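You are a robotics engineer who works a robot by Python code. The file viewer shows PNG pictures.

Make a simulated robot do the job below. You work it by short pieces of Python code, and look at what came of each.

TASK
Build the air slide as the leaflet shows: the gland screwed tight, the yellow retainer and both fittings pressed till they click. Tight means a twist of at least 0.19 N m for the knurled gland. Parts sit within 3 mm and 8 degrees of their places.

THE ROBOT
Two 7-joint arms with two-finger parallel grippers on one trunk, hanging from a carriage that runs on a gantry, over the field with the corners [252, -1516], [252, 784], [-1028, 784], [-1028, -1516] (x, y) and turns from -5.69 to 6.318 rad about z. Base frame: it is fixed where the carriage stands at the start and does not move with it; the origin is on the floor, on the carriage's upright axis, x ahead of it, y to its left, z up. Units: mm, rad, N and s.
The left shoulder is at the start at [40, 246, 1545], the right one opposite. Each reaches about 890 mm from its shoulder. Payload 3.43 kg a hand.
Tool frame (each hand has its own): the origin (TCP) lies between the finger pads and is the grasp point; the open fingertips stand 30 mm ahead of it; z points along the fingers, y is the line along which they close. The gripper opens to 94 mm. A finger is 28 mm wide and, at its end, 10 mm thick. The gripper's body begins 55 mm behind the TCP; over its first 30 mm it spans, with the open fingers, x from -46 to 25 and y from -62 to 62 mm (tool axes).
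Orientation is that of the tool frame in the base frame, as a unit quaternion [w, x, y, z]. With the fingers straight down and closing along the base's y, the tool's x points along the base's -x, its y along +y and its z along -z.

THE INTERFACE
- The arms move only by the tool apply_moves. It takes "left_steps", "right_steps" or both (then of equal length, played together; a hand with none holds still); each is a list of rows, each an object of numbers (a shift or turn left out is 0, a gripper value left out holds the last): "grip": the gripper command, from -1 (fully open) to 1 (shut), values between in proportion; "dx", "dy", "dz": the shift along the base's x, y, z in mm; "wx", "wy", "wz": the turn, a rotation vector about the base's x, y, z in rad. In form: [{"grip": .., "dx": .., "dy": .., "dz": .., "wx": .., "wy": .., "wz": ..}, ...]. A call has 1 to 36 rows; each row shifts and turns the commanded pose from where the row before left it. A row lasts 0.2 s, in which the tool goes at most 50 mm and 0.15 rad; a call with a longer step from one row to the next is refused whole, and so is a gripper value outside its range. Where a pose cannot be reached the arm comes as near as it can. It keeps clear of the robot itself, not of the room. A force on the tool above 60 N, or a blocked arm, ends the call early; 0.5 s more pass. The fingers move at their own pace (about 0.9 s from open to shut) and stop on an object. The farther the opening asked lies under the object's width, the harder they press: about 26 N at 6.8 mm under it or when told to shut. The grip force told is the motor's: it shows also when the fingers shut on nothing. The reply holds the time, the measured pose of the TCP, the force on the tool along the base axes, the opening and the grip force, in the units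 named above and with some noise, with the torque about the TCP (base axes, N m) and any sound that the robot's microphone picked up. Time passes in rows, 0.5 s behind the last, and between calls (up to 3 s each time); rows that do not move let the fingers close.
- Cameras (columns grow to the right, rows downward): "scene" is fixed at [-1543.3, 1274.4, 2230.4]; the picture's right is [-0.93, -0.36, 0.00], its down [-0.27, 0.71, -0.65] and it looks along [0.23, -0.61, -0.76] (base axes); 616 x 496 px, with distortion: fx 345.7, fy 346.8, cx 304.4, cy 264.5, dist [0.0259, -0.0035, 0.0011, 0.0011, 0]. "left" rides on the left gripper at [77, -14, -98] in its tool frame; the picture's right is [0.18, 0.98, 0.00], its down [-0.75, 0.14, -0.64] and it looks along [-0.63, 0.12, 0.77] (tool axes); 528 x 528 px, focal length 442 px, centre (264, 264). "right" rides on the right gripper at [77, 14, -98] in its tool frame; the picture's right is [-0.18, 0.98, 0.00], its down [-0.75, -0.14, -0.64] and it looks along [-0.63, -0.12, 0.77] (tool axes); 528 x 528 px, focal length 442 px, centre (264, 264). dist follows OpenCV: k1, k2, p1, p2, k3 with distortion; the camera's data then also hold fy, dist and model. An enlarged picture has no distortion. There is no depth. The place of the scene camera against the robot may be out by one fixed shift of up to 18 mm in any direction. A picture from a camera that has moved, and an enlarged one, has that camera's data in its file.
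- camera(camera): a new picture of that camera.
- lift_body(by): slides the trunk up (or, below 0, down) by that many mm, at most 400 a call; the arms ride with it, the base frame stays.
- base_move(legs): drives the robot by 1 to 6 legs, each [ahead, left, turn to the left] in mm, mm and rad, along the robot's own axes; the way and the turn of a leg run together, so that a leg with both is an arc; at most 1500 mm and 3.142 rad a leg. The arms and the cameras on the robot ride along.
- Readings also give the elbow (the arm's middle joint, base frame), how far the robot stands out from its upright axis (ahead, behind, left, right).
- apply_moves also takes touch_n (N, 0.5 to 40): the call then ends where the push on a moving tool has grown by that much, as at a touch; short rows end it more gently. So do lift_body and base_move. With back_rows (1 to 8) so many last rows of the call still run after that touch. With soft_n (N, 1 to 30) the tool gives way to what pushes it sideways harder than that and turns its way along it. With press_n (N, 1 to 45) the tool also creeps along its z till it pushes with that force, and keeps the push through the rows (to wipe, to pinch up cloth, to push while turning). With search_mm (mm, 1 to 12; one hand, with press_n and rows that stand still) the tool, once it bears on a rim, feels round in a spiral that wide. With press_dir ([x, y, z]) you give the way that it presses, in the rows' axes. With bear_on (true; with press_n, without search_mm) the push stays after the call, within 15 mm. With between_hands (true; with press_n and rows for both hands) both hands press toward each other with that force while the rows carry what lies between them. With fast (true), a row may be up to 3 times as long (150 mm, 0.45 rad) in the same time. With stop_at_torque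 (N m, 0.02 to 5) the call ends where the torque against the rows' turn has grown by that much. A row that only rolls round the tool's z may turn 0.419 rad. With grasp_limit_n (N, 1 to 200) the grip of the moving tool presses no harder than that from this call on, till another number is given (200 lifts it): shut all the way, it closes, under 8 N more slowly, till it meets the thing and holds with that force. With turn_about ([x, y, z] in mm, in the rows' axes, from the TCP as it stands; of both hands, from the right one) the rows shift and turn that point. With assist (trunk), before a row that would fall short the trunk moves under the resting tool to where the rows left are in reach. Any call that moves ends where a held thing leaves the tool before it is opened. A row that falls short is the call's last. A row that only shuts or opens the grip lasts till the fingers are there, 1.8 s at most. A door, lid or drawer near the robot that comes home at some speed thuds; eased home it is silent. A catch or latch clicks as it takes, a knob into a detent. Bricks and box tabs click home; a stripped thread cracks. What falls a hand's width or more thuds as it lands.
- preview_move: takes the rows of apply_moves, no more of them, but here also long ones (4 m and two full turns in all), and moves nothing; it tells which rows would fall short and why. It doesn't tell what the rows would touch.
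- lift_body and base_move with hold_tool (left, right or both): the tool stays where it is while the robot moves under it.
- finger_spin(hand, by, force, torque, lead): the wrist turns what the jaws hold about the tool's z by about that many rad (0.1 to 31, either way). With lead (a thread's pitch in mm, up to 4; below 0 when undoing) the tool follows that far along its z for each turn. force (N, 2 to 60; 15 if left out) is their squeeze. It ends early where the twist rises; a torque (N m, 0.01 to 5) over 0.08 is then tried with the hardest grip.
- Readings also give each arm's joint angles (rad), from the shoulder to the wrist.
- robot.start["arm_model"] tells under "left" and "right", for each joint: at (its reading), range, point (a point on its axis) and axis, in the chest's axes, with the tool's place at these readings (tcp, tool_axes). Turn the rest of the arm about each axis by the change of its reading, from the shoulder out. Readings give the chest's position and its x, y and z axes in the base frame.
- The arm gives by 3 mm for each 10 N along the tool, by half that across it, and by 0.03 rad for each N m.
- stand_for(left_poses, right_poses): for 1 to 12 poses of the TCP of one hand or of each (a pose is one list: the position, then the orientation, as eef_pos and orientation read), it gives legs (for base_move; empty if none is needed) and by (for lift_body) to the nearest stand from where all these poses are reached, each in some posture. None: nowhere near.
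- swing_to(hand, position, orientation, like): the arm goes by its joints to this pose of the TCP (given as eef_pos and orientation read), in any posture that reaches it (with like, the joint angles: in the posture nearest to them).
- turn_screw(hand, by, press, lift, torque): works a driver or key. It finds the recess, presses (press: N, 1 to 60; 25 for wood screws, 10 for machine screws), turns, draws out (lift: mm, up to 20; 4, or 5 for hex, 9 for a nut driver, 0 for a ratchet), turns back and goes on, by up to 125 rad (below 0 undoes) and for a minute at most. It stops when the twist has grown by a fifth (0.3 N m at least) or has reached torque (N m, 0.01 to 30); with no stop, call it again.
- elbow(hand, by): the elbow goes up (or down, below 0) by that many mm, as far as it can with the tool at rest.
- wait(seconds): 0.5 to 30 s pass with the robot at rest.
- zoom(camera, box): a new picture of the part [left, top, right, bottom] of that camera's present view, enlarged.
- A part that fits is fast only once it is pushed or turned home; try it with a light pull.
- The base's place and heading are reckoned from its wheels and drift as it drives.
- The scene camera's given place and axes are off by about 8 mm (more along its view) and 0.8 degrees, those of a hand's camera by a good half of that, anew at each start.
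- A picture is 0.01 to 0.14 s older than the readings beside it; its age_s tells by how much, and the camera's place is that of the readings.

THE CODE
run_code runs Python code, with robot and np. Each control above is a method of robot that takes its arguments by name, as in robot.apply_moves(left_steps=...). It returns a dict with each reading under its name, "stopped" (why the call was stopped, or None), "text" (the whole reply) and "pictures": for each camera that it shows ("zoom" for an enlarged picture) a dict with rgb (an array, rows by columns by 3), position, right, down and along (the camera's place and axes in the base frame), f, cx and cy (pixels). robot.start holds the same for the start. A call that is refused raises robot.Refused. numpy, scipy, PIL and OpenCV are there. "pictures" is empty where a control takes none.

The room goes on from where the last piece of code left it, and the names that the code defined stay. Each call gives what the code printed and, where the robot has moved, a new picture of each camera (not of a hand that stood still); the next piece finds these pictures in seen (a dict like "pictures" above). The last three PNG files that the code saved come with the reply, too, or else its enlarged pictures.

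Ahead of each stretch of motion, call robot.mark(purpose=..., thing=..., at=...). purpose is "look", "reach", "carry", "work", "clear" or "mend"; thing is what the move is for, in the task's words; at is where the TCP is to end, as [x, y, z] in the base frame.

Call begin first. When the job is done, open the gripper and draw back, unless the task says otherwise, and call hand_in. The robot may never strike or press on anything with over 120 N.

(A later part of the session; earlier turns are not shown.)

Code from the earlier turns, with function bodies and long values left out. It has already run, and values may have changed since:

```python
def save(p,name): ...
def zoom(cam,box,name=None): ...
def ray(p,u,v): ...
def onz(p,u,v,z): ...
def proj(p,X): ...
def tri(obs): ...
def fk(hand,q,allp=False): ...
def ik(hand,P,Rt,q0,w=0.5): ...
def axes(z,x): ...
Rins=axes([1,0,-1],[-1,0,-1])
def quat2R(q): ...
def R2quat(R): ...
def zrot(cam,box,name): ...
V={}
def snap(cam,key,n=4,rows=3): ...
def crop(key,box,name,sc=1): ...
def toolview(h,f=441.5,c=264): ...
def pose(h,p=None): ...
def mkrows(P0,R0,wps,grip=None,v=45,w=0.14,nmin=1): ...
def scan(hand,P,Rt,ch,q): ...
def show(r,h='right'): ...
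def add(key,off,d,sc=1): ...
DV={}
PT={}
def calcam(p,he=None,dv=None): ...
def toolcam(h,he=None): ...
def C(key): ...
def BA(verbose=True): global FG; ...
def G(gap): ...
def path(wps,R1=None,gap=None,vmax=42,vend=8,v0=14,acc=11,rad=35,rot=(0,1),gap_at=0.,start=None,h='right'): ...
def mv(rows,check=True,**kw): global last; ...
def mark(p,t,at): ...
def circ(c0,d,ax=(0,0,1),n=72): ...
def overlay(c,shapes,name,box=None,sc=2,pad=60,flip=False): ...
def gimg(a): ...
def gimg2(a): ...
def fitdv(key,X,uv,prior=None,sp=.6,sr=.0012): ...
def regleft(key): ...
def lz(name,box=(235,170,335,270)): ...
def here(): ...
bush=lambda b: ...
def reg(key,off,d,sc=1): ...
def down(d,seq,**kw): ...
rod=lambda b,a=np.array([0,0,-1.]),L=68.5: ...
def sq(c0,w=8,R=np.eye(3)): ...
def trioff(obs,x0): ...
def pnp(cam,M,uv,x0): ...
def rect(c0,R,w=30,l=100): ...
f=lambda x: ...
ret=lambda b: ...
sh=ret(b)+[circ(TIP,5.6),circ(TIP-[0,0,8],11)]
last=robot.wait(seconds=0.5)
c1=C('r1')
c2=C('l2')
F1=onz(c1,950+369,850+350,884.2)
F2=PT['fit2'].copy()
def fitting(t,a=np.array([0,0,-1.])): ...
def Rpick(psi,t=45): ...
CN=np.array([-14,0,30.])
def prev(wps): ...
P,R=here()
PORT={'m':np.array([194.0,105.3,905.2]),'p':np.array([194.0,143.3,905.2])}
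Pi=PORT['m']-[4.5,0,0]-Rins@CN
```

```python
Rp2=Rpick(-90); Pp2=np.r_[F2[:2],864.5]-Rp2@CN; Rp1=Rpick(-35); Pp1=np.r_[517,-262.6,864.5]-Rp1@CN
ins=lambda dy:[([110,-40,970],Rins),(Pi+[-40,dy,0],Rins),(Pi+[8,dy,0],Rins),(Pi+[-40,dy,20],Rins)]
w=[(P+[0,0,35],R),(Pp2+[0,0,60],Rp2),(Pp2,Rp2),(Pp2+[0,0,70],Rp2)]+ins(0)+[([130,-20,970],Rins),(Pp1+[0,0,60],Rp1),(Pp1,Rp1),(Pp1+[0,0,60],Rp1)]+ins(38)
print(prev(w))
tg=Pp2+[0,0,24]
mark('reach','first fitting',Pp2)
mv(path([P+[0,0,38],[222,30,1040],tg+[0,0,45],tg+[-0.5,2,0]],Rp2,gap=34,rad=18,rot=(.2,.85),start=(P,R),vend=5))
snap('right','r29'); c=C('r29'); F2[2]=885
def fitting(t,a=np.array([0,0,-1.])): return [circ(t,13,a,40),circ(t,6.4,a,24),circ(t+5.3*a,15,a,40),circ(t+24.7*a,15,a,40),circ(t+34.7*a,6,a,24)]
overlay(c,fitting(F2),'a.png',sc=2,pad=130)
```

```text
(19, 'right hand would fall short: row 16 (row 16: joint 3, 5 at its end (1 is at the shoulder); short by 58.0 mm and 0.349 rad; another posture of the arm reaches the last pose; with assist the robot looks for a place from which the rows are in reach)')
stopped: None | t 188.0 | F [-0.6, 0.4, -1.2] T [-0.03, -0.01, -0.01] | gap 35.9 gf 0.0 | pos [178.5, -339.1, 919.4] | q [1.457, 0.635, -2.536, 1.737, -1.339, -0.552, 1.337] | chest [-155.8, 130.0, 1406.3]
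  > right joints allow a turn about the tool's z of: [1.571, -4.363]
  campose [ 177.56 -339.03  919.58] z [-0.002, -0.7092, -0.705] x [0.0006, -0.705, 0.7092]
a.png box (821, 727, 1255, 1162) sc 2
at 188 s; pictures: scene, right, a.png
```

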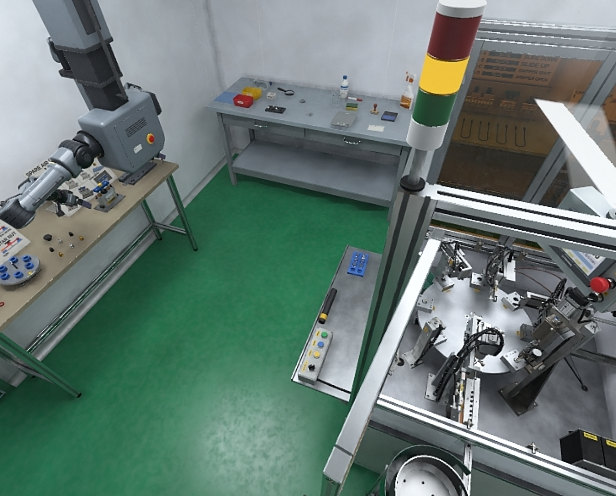

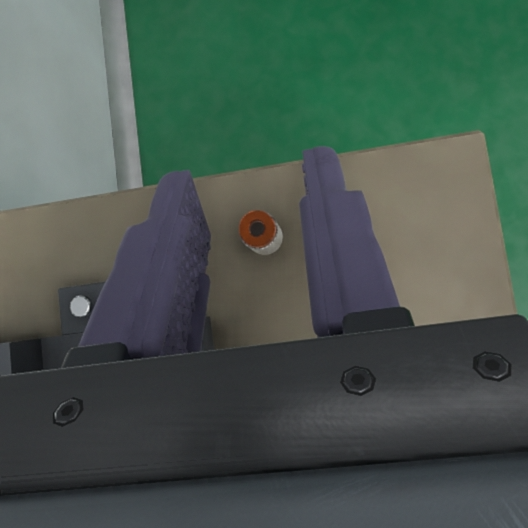

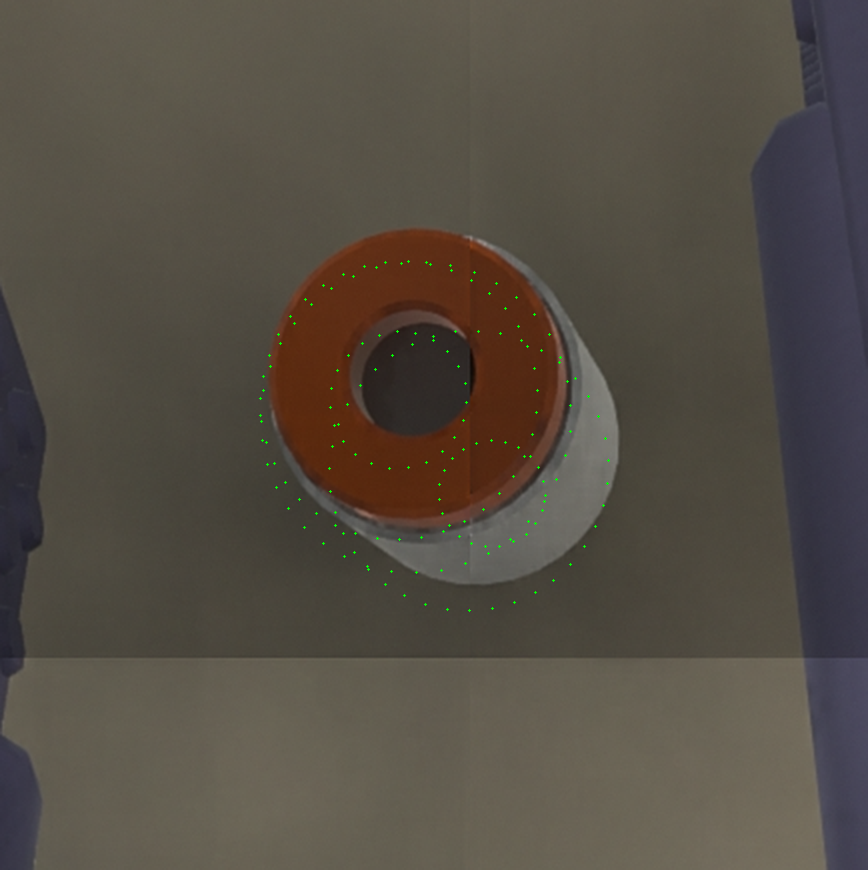

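```python
f=onz(c,821+412/2,727+368/2,885); print(f)
tg=np.r_[f[:2],864.3]-Rp2@CN
mv(path([tg],Rp2,gap=28,start=(c['P']*[1,1,0]+[0,0,919.2],c['R']),v0=7,vend=3,acc=5))
snap('right','r30'); c=C('r30'); overlay(c,fitting(f)+[np.array([PT['sB']])],'a.png',sc=1.2,pad=130)
snap('left','l30'); regleft('l30'); fing=lambda c,g:[c['P']+np.array([[x,s*(g/2+1),z] for x,z in [(x,30) for x in np.linspace(-14,14,8)]+[(-14,z) for z in np.linspace(30,0,8)]])@c['R'].T for s in (-1,1)]
overlay(C('l30'),fitting(F2)+fing(c,28),'b.png',sc=5,pad=25)
```

```text
[ 179.65 -351.85  885.  ]
stopped: None | t 189.1 | F [-0.3, -0.5, -0.1] T [0.0, 0.02, 0.0] | gap 27.6 gf 0.1 | pos [181.0, -339.4, 896.9] | q [1.372, 0.641, -2.475, 1.651, -1.328, -0.586, 1.286] | chest [-155.8, 130.1, 1406.4]
  > right joints allow a turn about the tool's z of: [1.745, -4.189]
  campose [ 179.88 -340.13  894.8 ] z [-0.0004, -0.7093, -0.7049] x [-0.0002, -0.7049, 0.7093]
a.png box (73, 658, 1264, 1377) sc 1.2
l30 dv [-0.59 -1.13  0.75] [-0.24  0.81 -0.49] res [0.  0.2 1.  0.2 0.2 0.6 0.  0.1 0.3 0.5]
b.png box (552, 1004, 680, 1140) sc 5
at 189 s; pictures: scene, right, a.png, b.png
```

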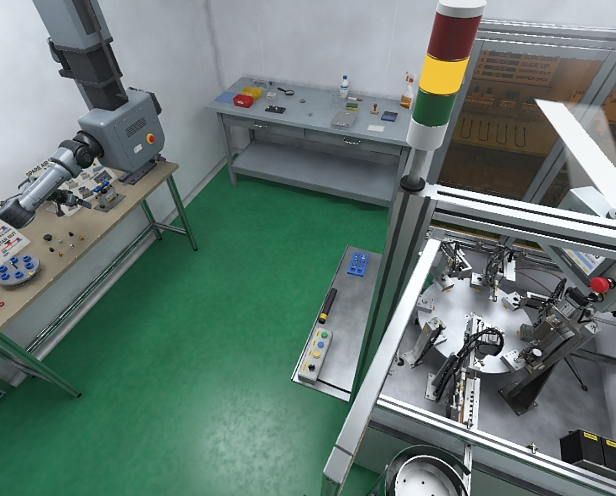

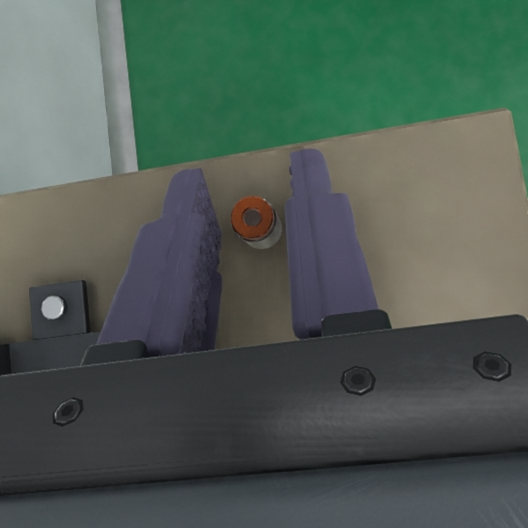

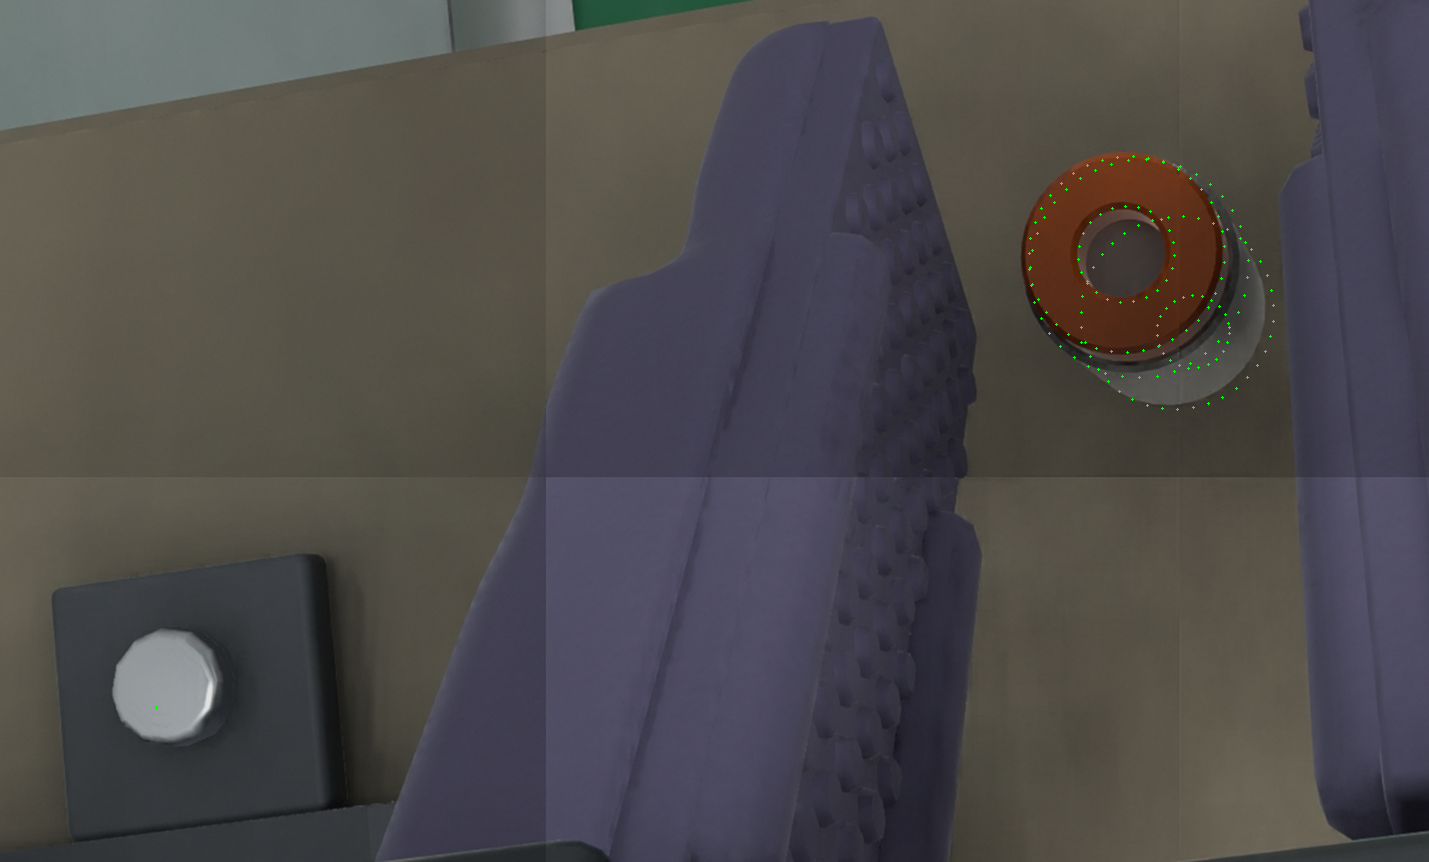

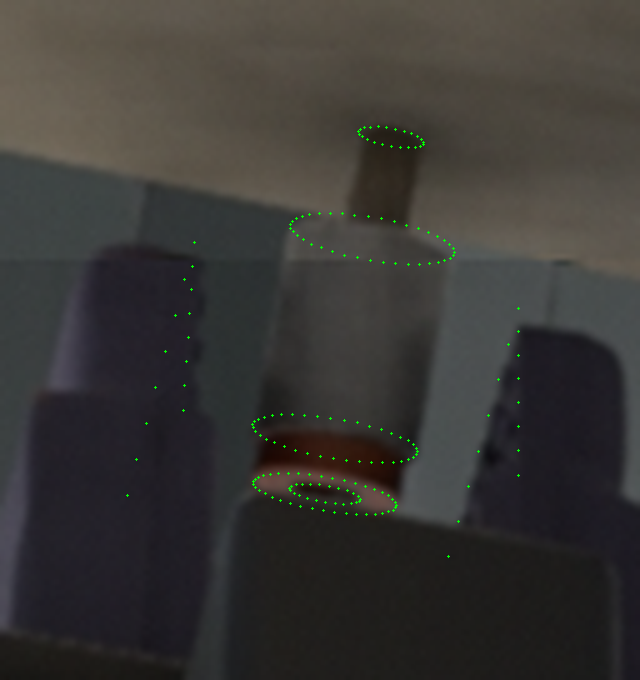

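```python
DV['r30']=np.r_[0,0,0.8,0,0,0]; c=C('r30'); f=onz(c,73+1121/1.2,658+250/1.2,885); t0=c['R'].T@(f-c['P']); a0=c['R'].T@[0,0,-1.]; print(t0,a0)
mv([{'grip':1.0}],check=False); assert 12<last['right_finger_gap']<16
snap('right','r31'); tcv=lambda k:dict(toolcam('right'),rgb=V[k]['rgb']); t0[1]=-0.2
overlay(tcv('r31'),fitting(t0,a0),'c.png',sc=2,pad=80)
P,R=here(); tip=t0+34.7*a0; tg=PORT['m']-[9,0,0]-Rins@tip; print(tg)
mark('carry','first fitting to its port',tg+[19,0,0])
rows=[dict(dz=5),dict(dz=10)]+path([P+[0,0,75],[110,-20,972],tg+[-28,0,6],tg],Rins,start=(P+[0,0,15],R),rad=30,v0=16,vend=5,rot=(.06,.78)); print(len(rows))
mv(rows)
snap('right','r32'); snap('left','l32'); regleft('l32'); c=C('r32')
sh=fitting(c['P']+c['R']@t0,c['R']@a0)+[circ(PORT[k],7.6,(1,0,0),30) for k in 'mp']
overlay(c,sh,'a.png',sc=1.3,pad=170); overlay(C('l32'),sh,'b.png',sc=3.5,pad=40)
```

```text
[ 1.09 -0.21 16.14] [-0.71 -0.    0.7 ]
stopped: None | t 190.2 | F [-0.1, 0.4, 1.0] T [0.01, -0.03, 0.02] | gap 13.5 gf 25.5 | pos [180.6, -339.5, 896.4] | q [1.374, 0.642, -2.477, 1.649, -1.326, -0.586, 1.283] | chest [-155.8, 130.1, 1406.4]
  > left_mean force: [0.05, -0.12, -0.07]
  > right_mean force: [0.45, 0.02, 0.04]
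  > right joints allow a turn about the tool's z of: [1.745, -4.189]
  campose [ 180.34 -340.3   898.  ] z [0.001, -0.7092, -0.705] x [0.0007, -0.705, 0.7092]
c.png box (846, 705, 1210, 1075) sc 2
[139.66 105.5  917.28]
24
Traceback (most recent call last):
  File "code67", line 8, in <module>
    mv(rows)
    ~~^^^^^^
  File "code20", line 25, in mv
    if 'fall short' in t and 'no row' not in t.lower(): raise RuntimeError(t)
                                                        ^^^^^^^^^^^^^^^^^^^^^
RuntimeError: right hand would fall short: row 16, 17 (row 16: joint 5, 7 at its end (1 is at the shoulder); short by 13.0 mm and 0.07 rad; another posture of the arm reaches the last pose; with assist the robot looks for a place from which the rows are in reach)
at 190 s; pictures: scene, right, c.png
```

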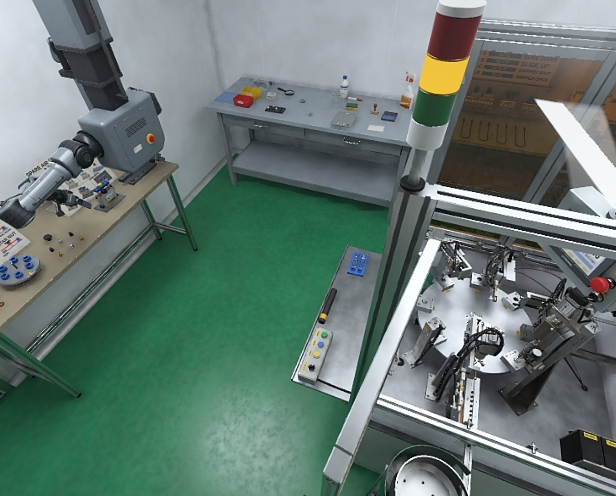

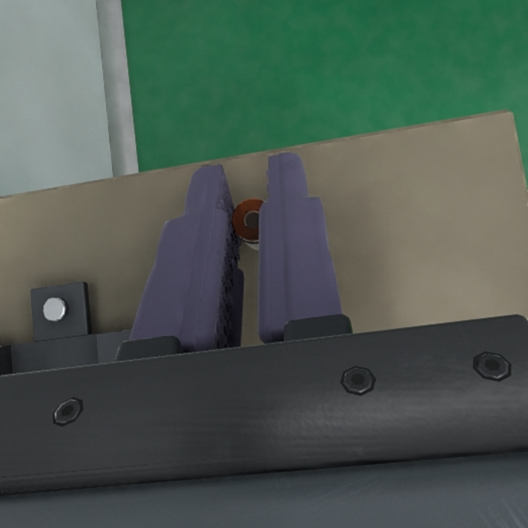

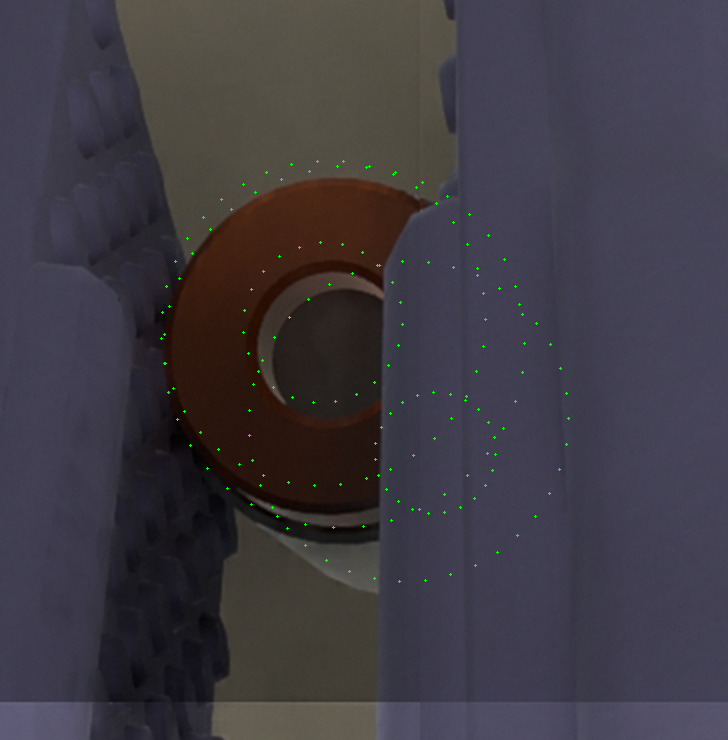

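```python
ch=np.array([-156,130,1406.])
scan('right',tg,Rins,ch,np.array([0.5,0.6,-2.0,2.0,0.2,-1.0,0.8]))
ok=[]
for via in ([110,-20,972],[150,-40,950],[110,-20,945],[150,-80,975]):
    for rot in ((.06,.5),(.06,.65),(.06,.9),(.2,.9)):
        rows=[dict(dz=5),dict(dz=10)]+path([P+[0,0,55],via,tg+[-28,0,6],tg],Rins,start=(P+[0,0,15],R),rad=30,v0=16,vend=5,rot=rot)
        t=robot.preview_move(right_steps=rows+[dict(dx=20)])['text']; print(via,rot,len(rows),t[:150])
```

```text
[ 0.47  0.2  -2.    1.77  1.94 -1.18  0.05] 0.0 -0.48 [  26. -156. 1099.]
    [ 0.27  0.27 -1.75  1.82  1.71 -1.01  0.04] 0.0 -0.24 [ -32. -175. 1082.]
    [ 0.06  0.27 -1.5   1.85  1.52 -0.86 -0.02] 0.0 -0.05 [ -94. -176. 1072.]
    [-0.16  0.22 -1.25  1.88  1.33 -0.72 -0.11] 0.0 0.14 [-159. -160. 1071.]
    [-0.38  0.1  -1.    1.91  1.12 -0.58 -0.23] 0.0 0.35 [-225. -123. 1084.]
    [-0.6  -0.1  -0.75  1.94  0.86 -0.45 -0.39] 0.0 0.3 [-285.  -61. 1116.]
    [-0.81 -0.41 -0.5   1.97  0.52 -0.33 -0.6 ] 0.0 -0.01 [-318.   32. 1176.]
    [-1.01 -0.83 -0.25  1.98  0.09 -0.26 -0.88] 0.0 -0.43 [-289.  138. 1261.]
    [-1.11 -1.25  0.    1.98 -0.32 -0.29 -1.14] 0.0 -0.85 [-199.  205. 1330.]
    [-1.02 -1.44  0.25  1.97 -0.51 -0.32 -1.25] 0.0 -1.04 [-144.  219. 1353.]
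    [-0.81 -1.5   0.5   1.97 -0.56 -0.34 -1.29] 0.0 -1.09 [-126.  220. 1358.]
[110, -20, 972] (0.06, 0.5) 27 every row is in reach
[110, -20, 972] (0.06, 0.65) 25 right hand would fall short: row 17 (row 17: joint 3 at its end (1 is at the shoulder); short by 19.0 mm and 0.122 rad; another posture of the arm rea
[110, -20, 972] (0.06, 0.9) 22 right hand would fall short: row 14, 15, 16, 17, 18, 19 (row 14: joint 5, 7 at its end (1 is at the shoulder); short by 9.0 mm and 0.035 rad; another 
[110, -20, 972] (0.2, 0.9) 24 right hand would fall short: row 16, 17, 18, 19, 20, 21, 22 (row 16: joint 5, 7 at its end (1 is at the shoulder); short by 23.0 mm and 0.14 rad; anot
[150, -40, 950] (0.06, 0.5) 27 every row is in reach
[150, -40, 950] (0.06, 0.65) 25 every row is in reach
[150, -40, 950] (0.06, 0.9) 22 right hand would fall short: row 16, 17, 18 (row 16: joint 5, 7 at its end (1 is at the shoulder); short by 23.0 mm and 0.105 rad; another posture of 
[150, -40, 950] (0.2, 0.9) 24 right hand would fall short: row 17, 18, 19, 20, 21, 22 (row 17: joint 5, 7 at its end (1 is at the shoulder); short by 12.0 mm and 0.07 rad; another 
[110, -20, 945] (0.06, 0.5) 27 every row is in reach
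[110, -20, 945] (0.06, 0.65) 25 every row is in reach
[110, -20, 945] (0.06, 0.9) 22 right hand would fall short: row 15, 16, 17, 18, 19 (row 15: joint 5, 7 at its end (1 is at the shoulder); short by 19.0 mm and 0.087 rad; another pos
[110, -20, 945] (0.2, 0.9) 24 right hand would fall short: row 16, 17, 18, 19, 20, 21, 22 (row 16: joint 5, 7 at its end (1 is at the shoulder); short by 11.0 mm and 0.052 rad; ano
[150, -80, 975] (0.06, 0.5) 27 every row is in reach
[150, -80, 975] (0.06, 0.65) 25 right hand would fall short: row 17 (row 17: joint 3 at its end (1 is at the shoulder); short by 4.0 mm and 0.017 rad; another posture of the arm reac
[150, -80, 975] (0.06, 0.9) 22 right hand would fall short: row 15, 16, 17, 18, 19, 20 (row 15: joint 5, 7 at its end (1 is at the shoulder); short by 11.0 mm and 0.052 rad; another
[150, -80, 975] (0.2, 0.9) 24 right hand would fall short: row 17, 18, 19, 20, 21, 22 (row 17: joint 5, 7 at its end (1 is at the shoulder); short by 24.0 mm and 0.14 rad; another
at 190 s; pictures: scene
```

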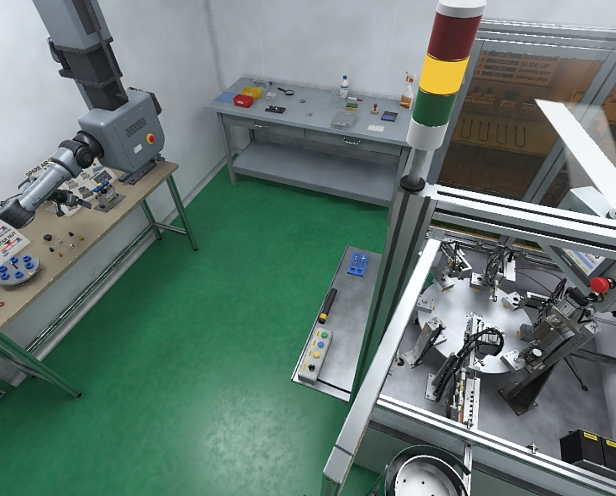

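```python
tc=toolcam('right'); o,dd=ray(tc,846+330/2,705+344/2); t0=o+dd*((t0-o)@a0)/(dd@a0); print(t0)
tip=t0+34.7*a0; tg=PORT['m']-[10,0,0]-Rins@tip
mark('carry','first fitting to its port',tg+[20,0,0])
rows=[dict(dz=5),dict(dz=10)]+path([P+[0,0,60],[125,-30,952],tg+[-26,0,6],tg],Rins,start=(P+[0,0,15],R),rad=30,v0=16,vend=5,rot=(.05,.46)); print(len(rows))
mv(rows)
snap('right','r32'); snap('left','l32'); regleft('l32'); c=C('r32')
sh=fitting(c['P']+c['R']@t0,c['R']@a0)+[circ(PORT[k],7.6,(1,0,0),30) for k in 'mp']
overlay(c,sh,'a.png',sc=1.3,pad=170); overlay(C('l32'),sh,'b.png',sc=3.5,pad=40)
```

```text
[ 0.46 -0.01 15.51]
27
stopped: None | t 196.1 | F [0.7, 1.1, 0.3] T [-0.02, -0.02, 0.01] | gap 13.5 gf 25.4 | pos [141.1, 104.5, 915.8] | q [-0.274, 0.164, -1.114, 1.895, 1.213, -0.646, -0.159] | chest [-155.9, 130.0, 1406.5]
  > right joints allow a turn about the tool's z of: [2.443, -2.967]
  campose [139.85 105.69 915.29] z [0.7074, 0.001, -0.7068] x [-0.7068, 0.0014, -0.7074]
l32 dv [-0.45 -1.12  0.78] [-0.33  0.59 -0.4 ] res [0.3 0.3 1.5 0.2 0.5 0.7 0.  0.1 0.4 0.5]
a.png box (760, 626, 1654, 1174) sc 1.3
b.png box (721, 638, 1060, 823) sc 3.5
at 196 s; pictures: scene, right, a.png, b.png
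```

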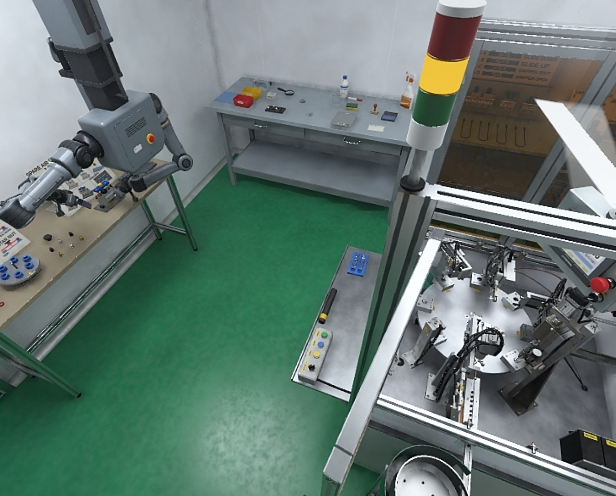

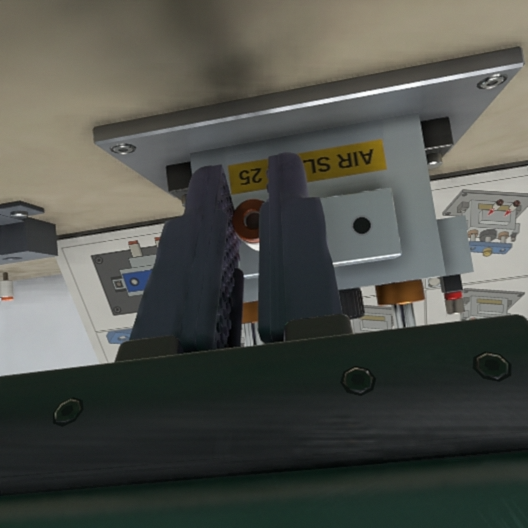

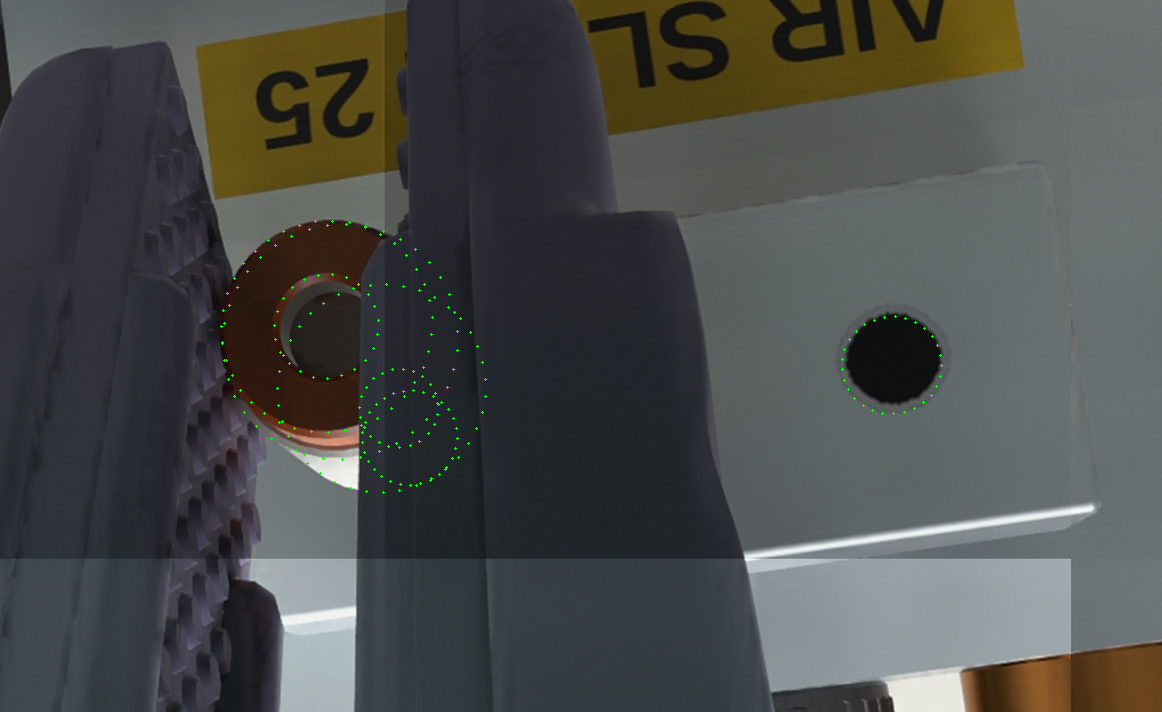

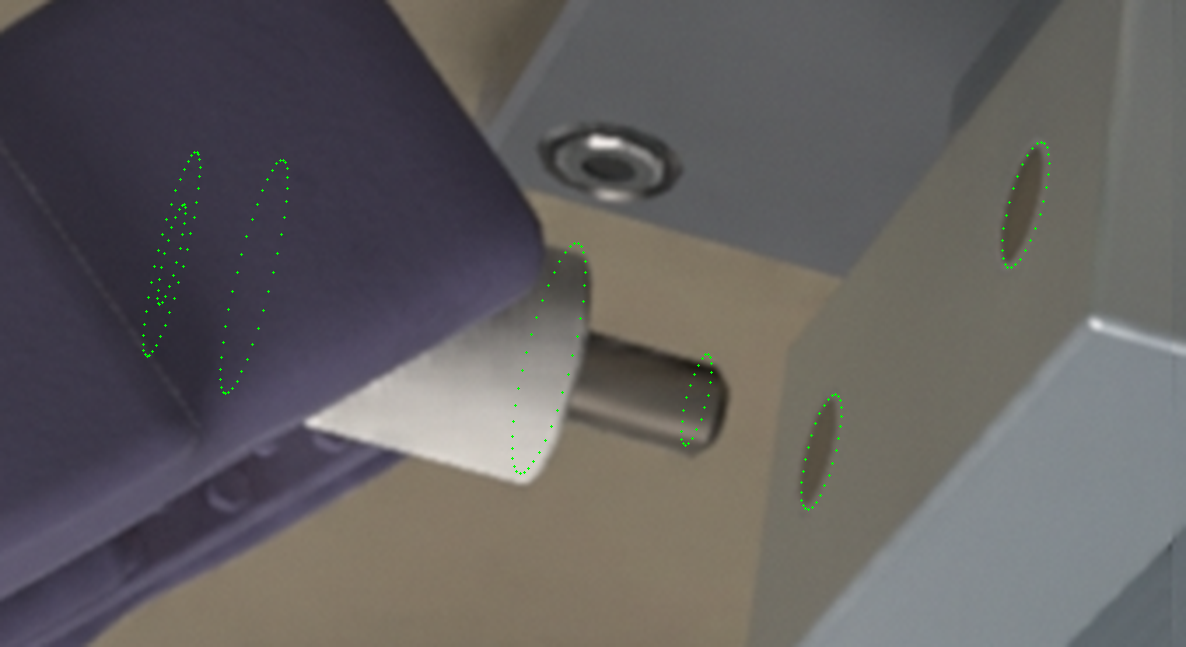

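```python
c=reg('r32',(760,626),dict(portp=(894,358)),1.3); cl=C('l32')
s_=c['P']+c['R']@tip; s2,e=tri([(c,*proj(c,s_)),(cl,721+706/3.5,638+409/3.5)]); print(s_,s2,e)
d=PORT['m']-s2; print(d); assert np.abs(d[1:]).max()<2
def fwd(d,seq):
    rows=[dict(dx=float(s)) for s in seq]; rows[0].update(dy=float(d[1]),dz=float(d[2])); return rows
mv(fwd(d,[4,3,2,2,2,2,1.5,1.5,1.5,1.5]),touch_n=5); lz('a.png',(190,145,270,225))
```

```text
r32 dv [ 0.09 -0.21  0.45] [ 0.02 -0.03 -0.02] res [0.1]
[185.27 105.48 904.57] [185.96 105.41 904.46] [0.01, 0.01]
[ 8.04 -0.11  0.74]
stopped: stopped in row 8 (right hand): the force on the tool changed by as much as was asked; the commanded pose now lies on the row's line, as far along as the tool got | t 198.2 | F [-1.1, -1.9, 0.0] T [0.0, -0.01, -0.11] | gap 13.4 gf 26.0 | pos [153.0, 106.1, 915.6] | q [-0.255, 0.154, -1.094, 1.883, 1.196, -0.665, -0.157] | chest [-155.7, 129.9, 1406.5]
  > right joints allow a turn about the tool's z of: [2.269, -2.967]
  > stopped in row 8 (right hand): the force on the tool changed by as much as was asked; the commanded pose now lies on the row's line, as far along as the tool got
  campose [153.08 106.18 916.84] z [0.7093, -0.001, -0.7049] x [-0.7049, 0.0004, -0.7093]
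at 198 s; pictures: scene, right, a.png
```

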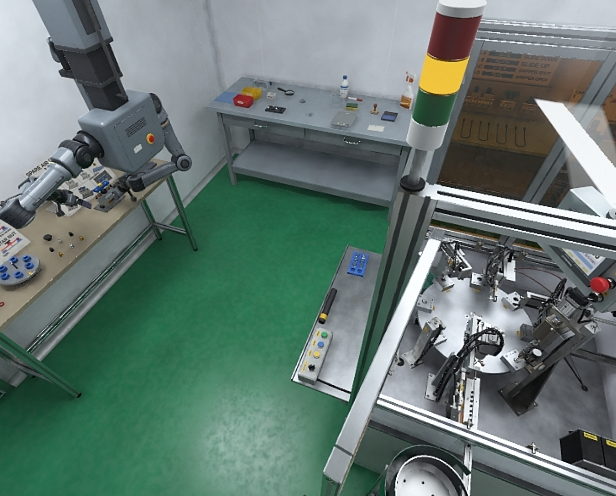

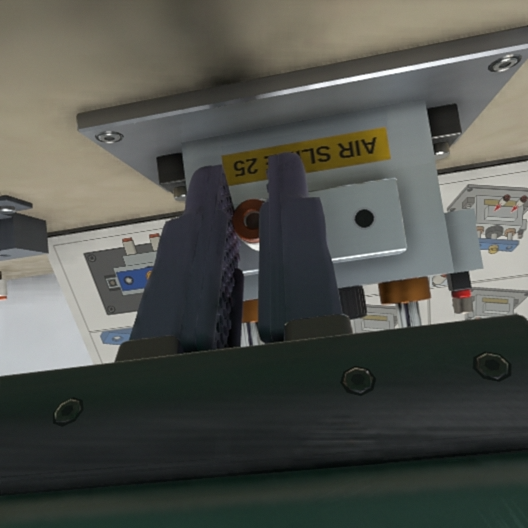

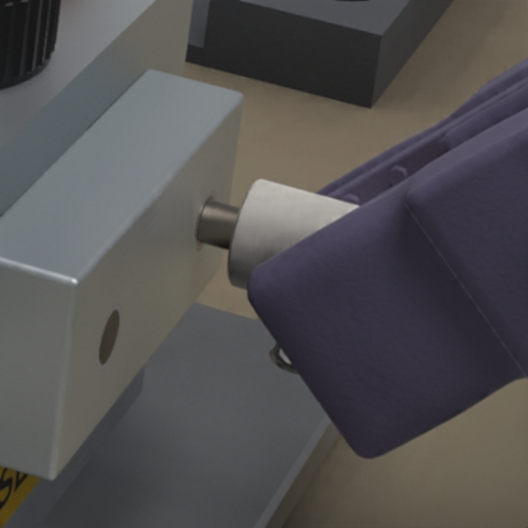

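```python
snap('right','r33'); snap('left','l33'); regleft('l33'); c=C('r33'); cl=C('l33')
X=np.array([1.,0,0]); sh=fitting(PORT['m']+X*(4.5-34.7),X)+[circ(PORT[k],7.2,(1,0,0),30) for k in 'mp']+[np.linspace(PORT['m']+[-25,0,0],PORT['m'],25)+7.5*np.array([0,-.44,.9])]
overlay(c,sh,'a.png',sc=1.5,pad=50); overlay(cl,sh,'b.png',sc=4,pad=40)
crop('l2',(1300,480,1560,790),'c.png',3)
```

```text
l33 dv [-0.6  -0.98  0.76] [-0.42  1.03 -0.54] res [0.4 0.8 0.3 0.3 0.4 0.1 0.1 0.5 0.4]
a.png box (869, 743, 1540, 1053) sc 1.5
b.png box (779, 638, 1060, 838) sc 4
at 198 s; pictures: a.png, b.png, c.png
```

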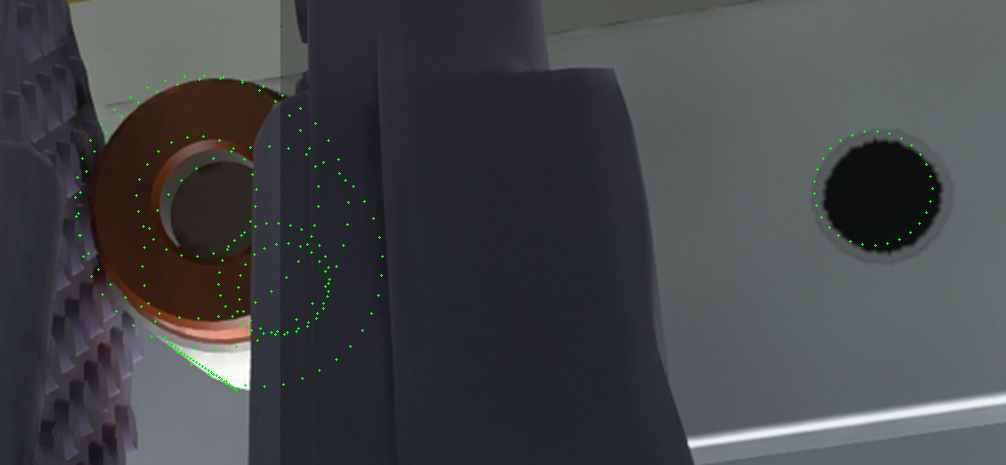

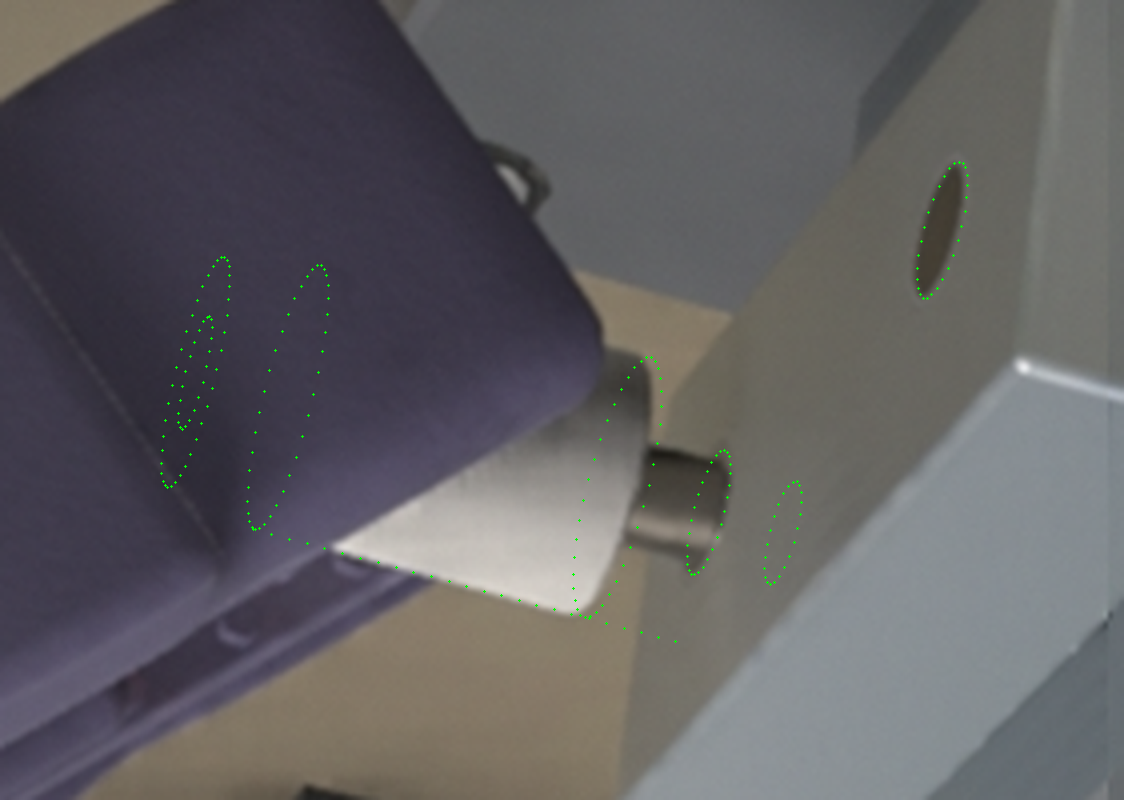

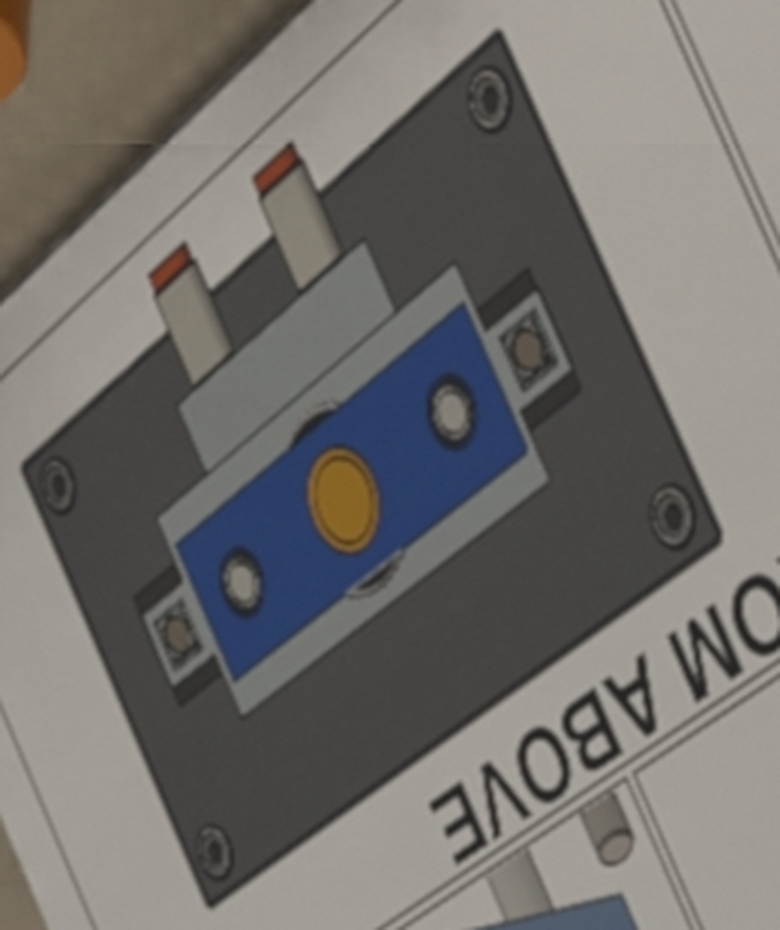

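```python
mark('work','press the first fitting till it clicks',[159.5,105.5,916])
rows=[dict(dx=1.2,dy=-0.3)]+[dict(dx=1.2,dz=-0.11) for i in range(7)]+[{},{}]
mv(rows,touch_n=22); lz('a.png',(190,145,270,225))
```

```text
stopped: None | t 200.4 | F [-11.4, -3.4, 6.0] T [-0.02, -0.12, -0.21] | gap 13.5 gf 25.6 | pos [154.1, 105.6, 916.8] | q [-0.248, 0.148, -1.089, 1.878, 1.192, -0.67, -0.157] | chest [-156.8, 130.1, 1406.7]
  > left_mean force: [-0.09, -0.16, 0.33]
  > right_mean force: [-11.41, -2.92, 5.28]
  > right joints allow a turn about the tool's z of: [2.269, -2.967]
  campose [154.31 106.28 916.56] z [0.7078, -0.0015, -0.7064] x [-0.7064, 0.0036, -0.7078]
at 200 s; pictures: scene, a.png
```

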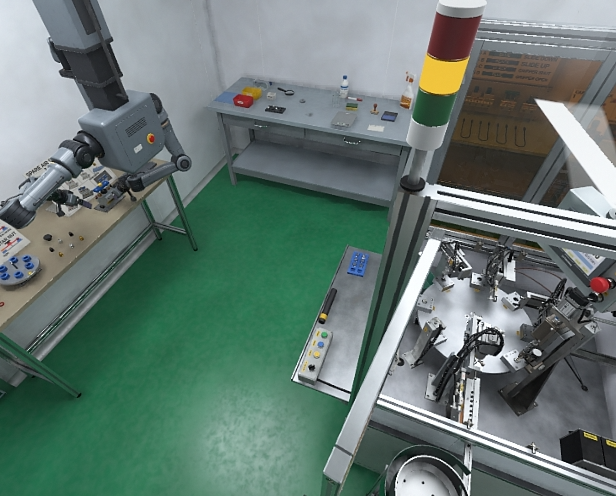

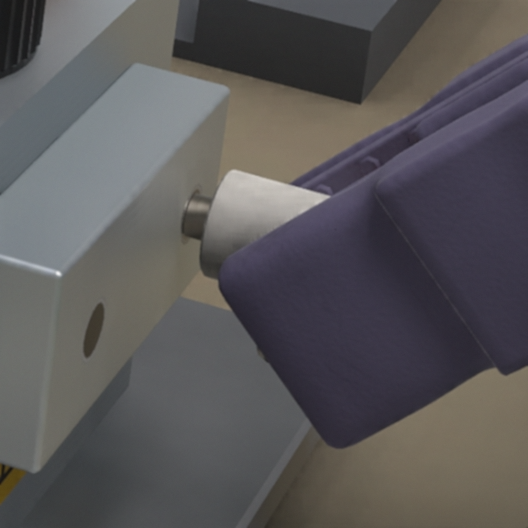

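```python
mv([dict(dy=-0.6,dz=1.0)]+[{} for i in range(5)],press_n=20,press_dir=[1,0,0],check=False); lz('a.png',(190,145,270,225))
```

```text
stopped: None | t 201.8 | F [-19.0, -1.4, 4.8] T [-0.01, -0.03, -0.1] | gap 13.5 gf 26.0 | pos [160.2, 105.9, 917.2] | q [-0.237, 0.145, -1.077, 1.878, 1.182, -0.689, -0.161] | chest [-157.9, 129.8, 1405.6]
  > left_mean force: [0.04, -0.09, 0.14]
  > right_mean force: [-14.58, -2.61, 3.72]
  > right joints allow a turn about the tool's z of: [2.094, -2.967]
  > heard: snap
  campose [159.12 105.89 917.16] z [0.7019, -0.0013, -0.7123] x [-0.7123, -0.0002, -0.7019]
at 202 s; pictures: scene, right, a.png
```

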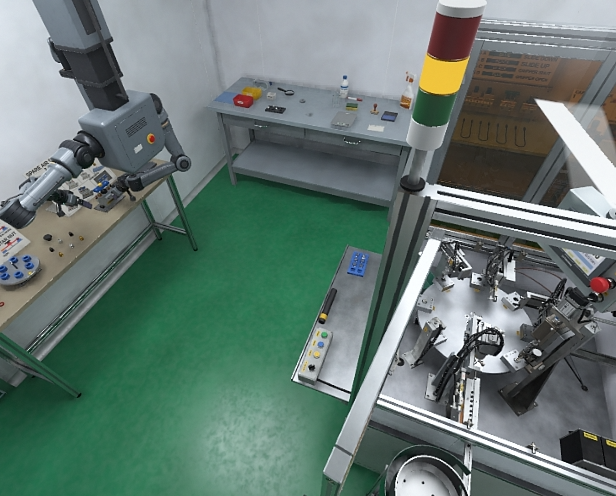

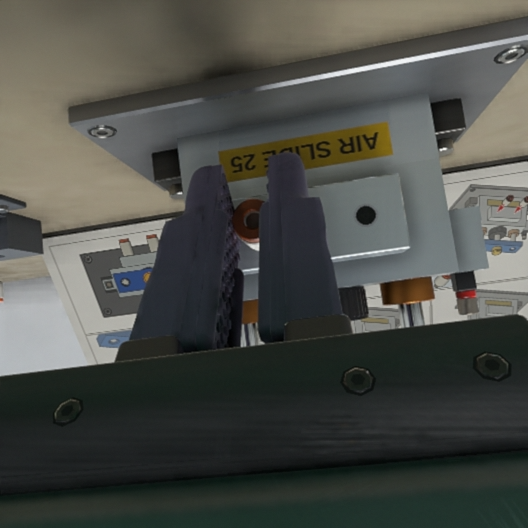

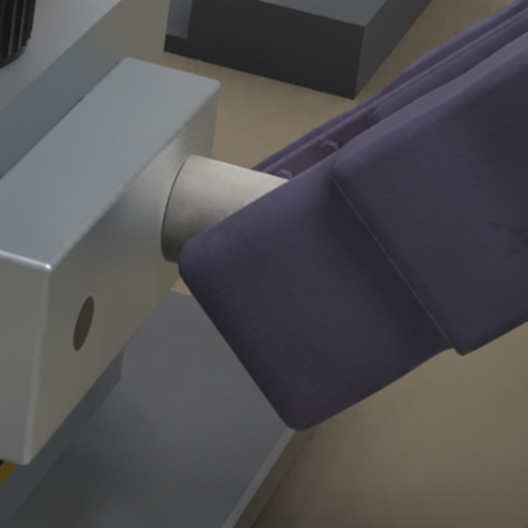

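```python
mark('work','light pull on the first fitting',[159,105.8,916.5])
mv([{} for i in range(8)],press_n=5,press_dir=[-1,0,0],check=False); lz('a.png',(190,145,270,225))
```

```text
stopped: None | t 203.6 | F [4.4, 0.3, -1.9] T [-0.03, 0.03, -0.01] | gap 13.4 gf 25.9 | pos [159.8, 105.9, 916.8] | q [-0.251, 0.152, -1.08, 1.88, 1.18, -0.67, -0.154] | chest [-155.7, 130.8, 1406.8]
  > left_mean force: [-0.01, -0.17, -0.16]
  > right_mean force: [2.23, -0.51, -1.56]
  > right joints allow a turn about the tool's z of: [2.269, -2.967]
  campose [157.99 105.35 916.97] z [0.7096, 0.0008, -0.7046] x [-0.7046, 0.0017, -0.7096]
at 204 s; pictures: scene, left, a.png
```

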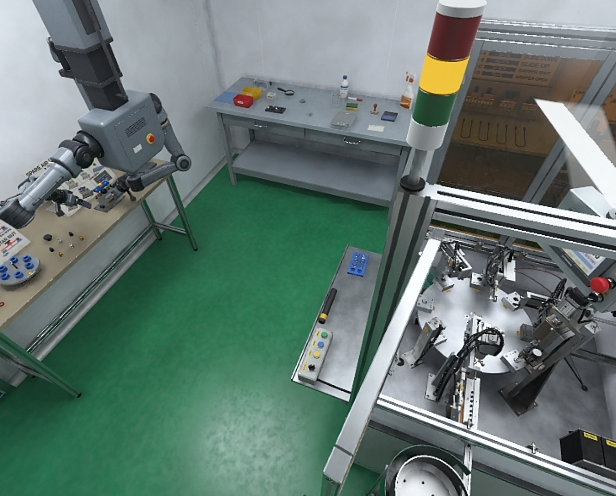

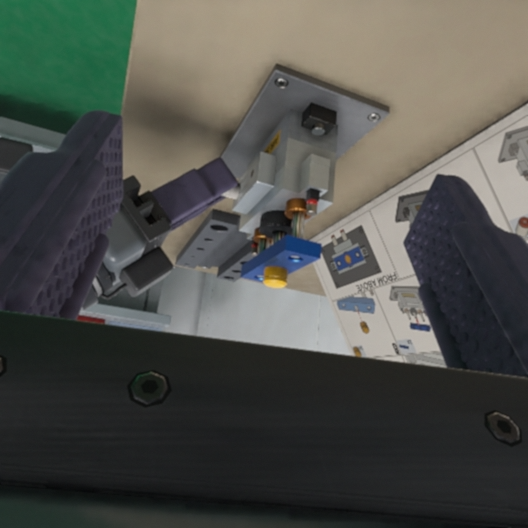

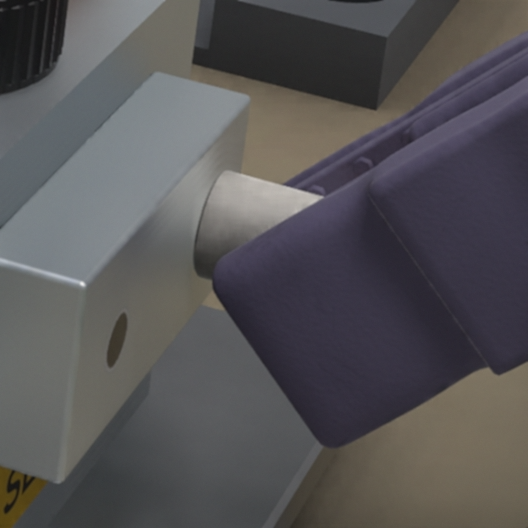

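```python
P,R=here(); P=P-[3,0,-0.7]; F1=np.array([517.2,-262.6,885])
def merge(rows,k):
    out=[]
    for i in range(0,len(rows),k): out.append({a:sum(r.get(a,0) for r in rows[i:i+k]) for a in ('dx','dy','dz','wx','wy','wz')})
    return out
tgp=PORT['p']-[10,0,0]-Rins@tip
def gorows(psi,rot):
    Rp=Rpick(psi); Pp=np.r_[F1[:2],864.5]-Rp@CN
    return path([P+[-30,0,30],[150,-70,960],[330,-240,970],Pp+[0,0,65],Pp+[0,0,24]],Rp,start=(P,R),rad=40,v0=10,vend=5,rot=rot),Pp,Rp
def backrows(Pp,Rp,rot,tgp):
    return [dict(dz=5),dict(dz=10)]+path([Pp+[0,0,60],[330,-240,960],[115,-50,950],tgp+[-26,0,8],tgp],Rins,start=(Pp+[0,0,15],Rp),rad=35,v0=16,vend=5,rot=rot,vmax=48)
for psi in (-45,-35,-25):
    for rot in ((.15,.9),(.3,.9)):
        g,Pp,Rp=gorows(psi,rot); print(psi,rot,len(g),robot.preview_move(right_steps=g)['text'][:130])
    for rb in ((.04,.45),(.04,.6),(.04,.75)):
        bk=backrows(Pp,Rp,rb,tgp); print('    back',rb,len(bk),robot.preview_move(right_steps=merge(g,2)+[dict(dz=-24)]+merge(bk,2)+[dict(dx=30)])['text'][:130])
```

```text
-45 (0.15, 0.9) 26 every row is in reach
-45 (0.3, 0.9) 29 every row is in reach
    back (0.04, 0.45) 33 every row is in reach
    back (0.04, 0.6) 31 every row is in reach
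    back (0.04, 0.75) 28 every row is in reach
-35 (0.15, 0.9) 27 every row is in reach
-35 (0.3, 0.9) 30 every row is in reach
    back (0.04, 0.45) 34 every row is in reach
    back (0.04, 0.6) 32 every row is in reach
    back (0.04, 0.75) 29 every row is in reach
-25 (0.15, 0.9) 28 every row is in reach
-25 (0.3, 0.9) 30 every row is in reach
    back (0.04, 0.45) 35 every row is in reach
    back (0.04, 0.6) 32 every row is in reach
    back (0.04, 0.75) 30 every row is in reach
at 204 s; pictures: scene
```

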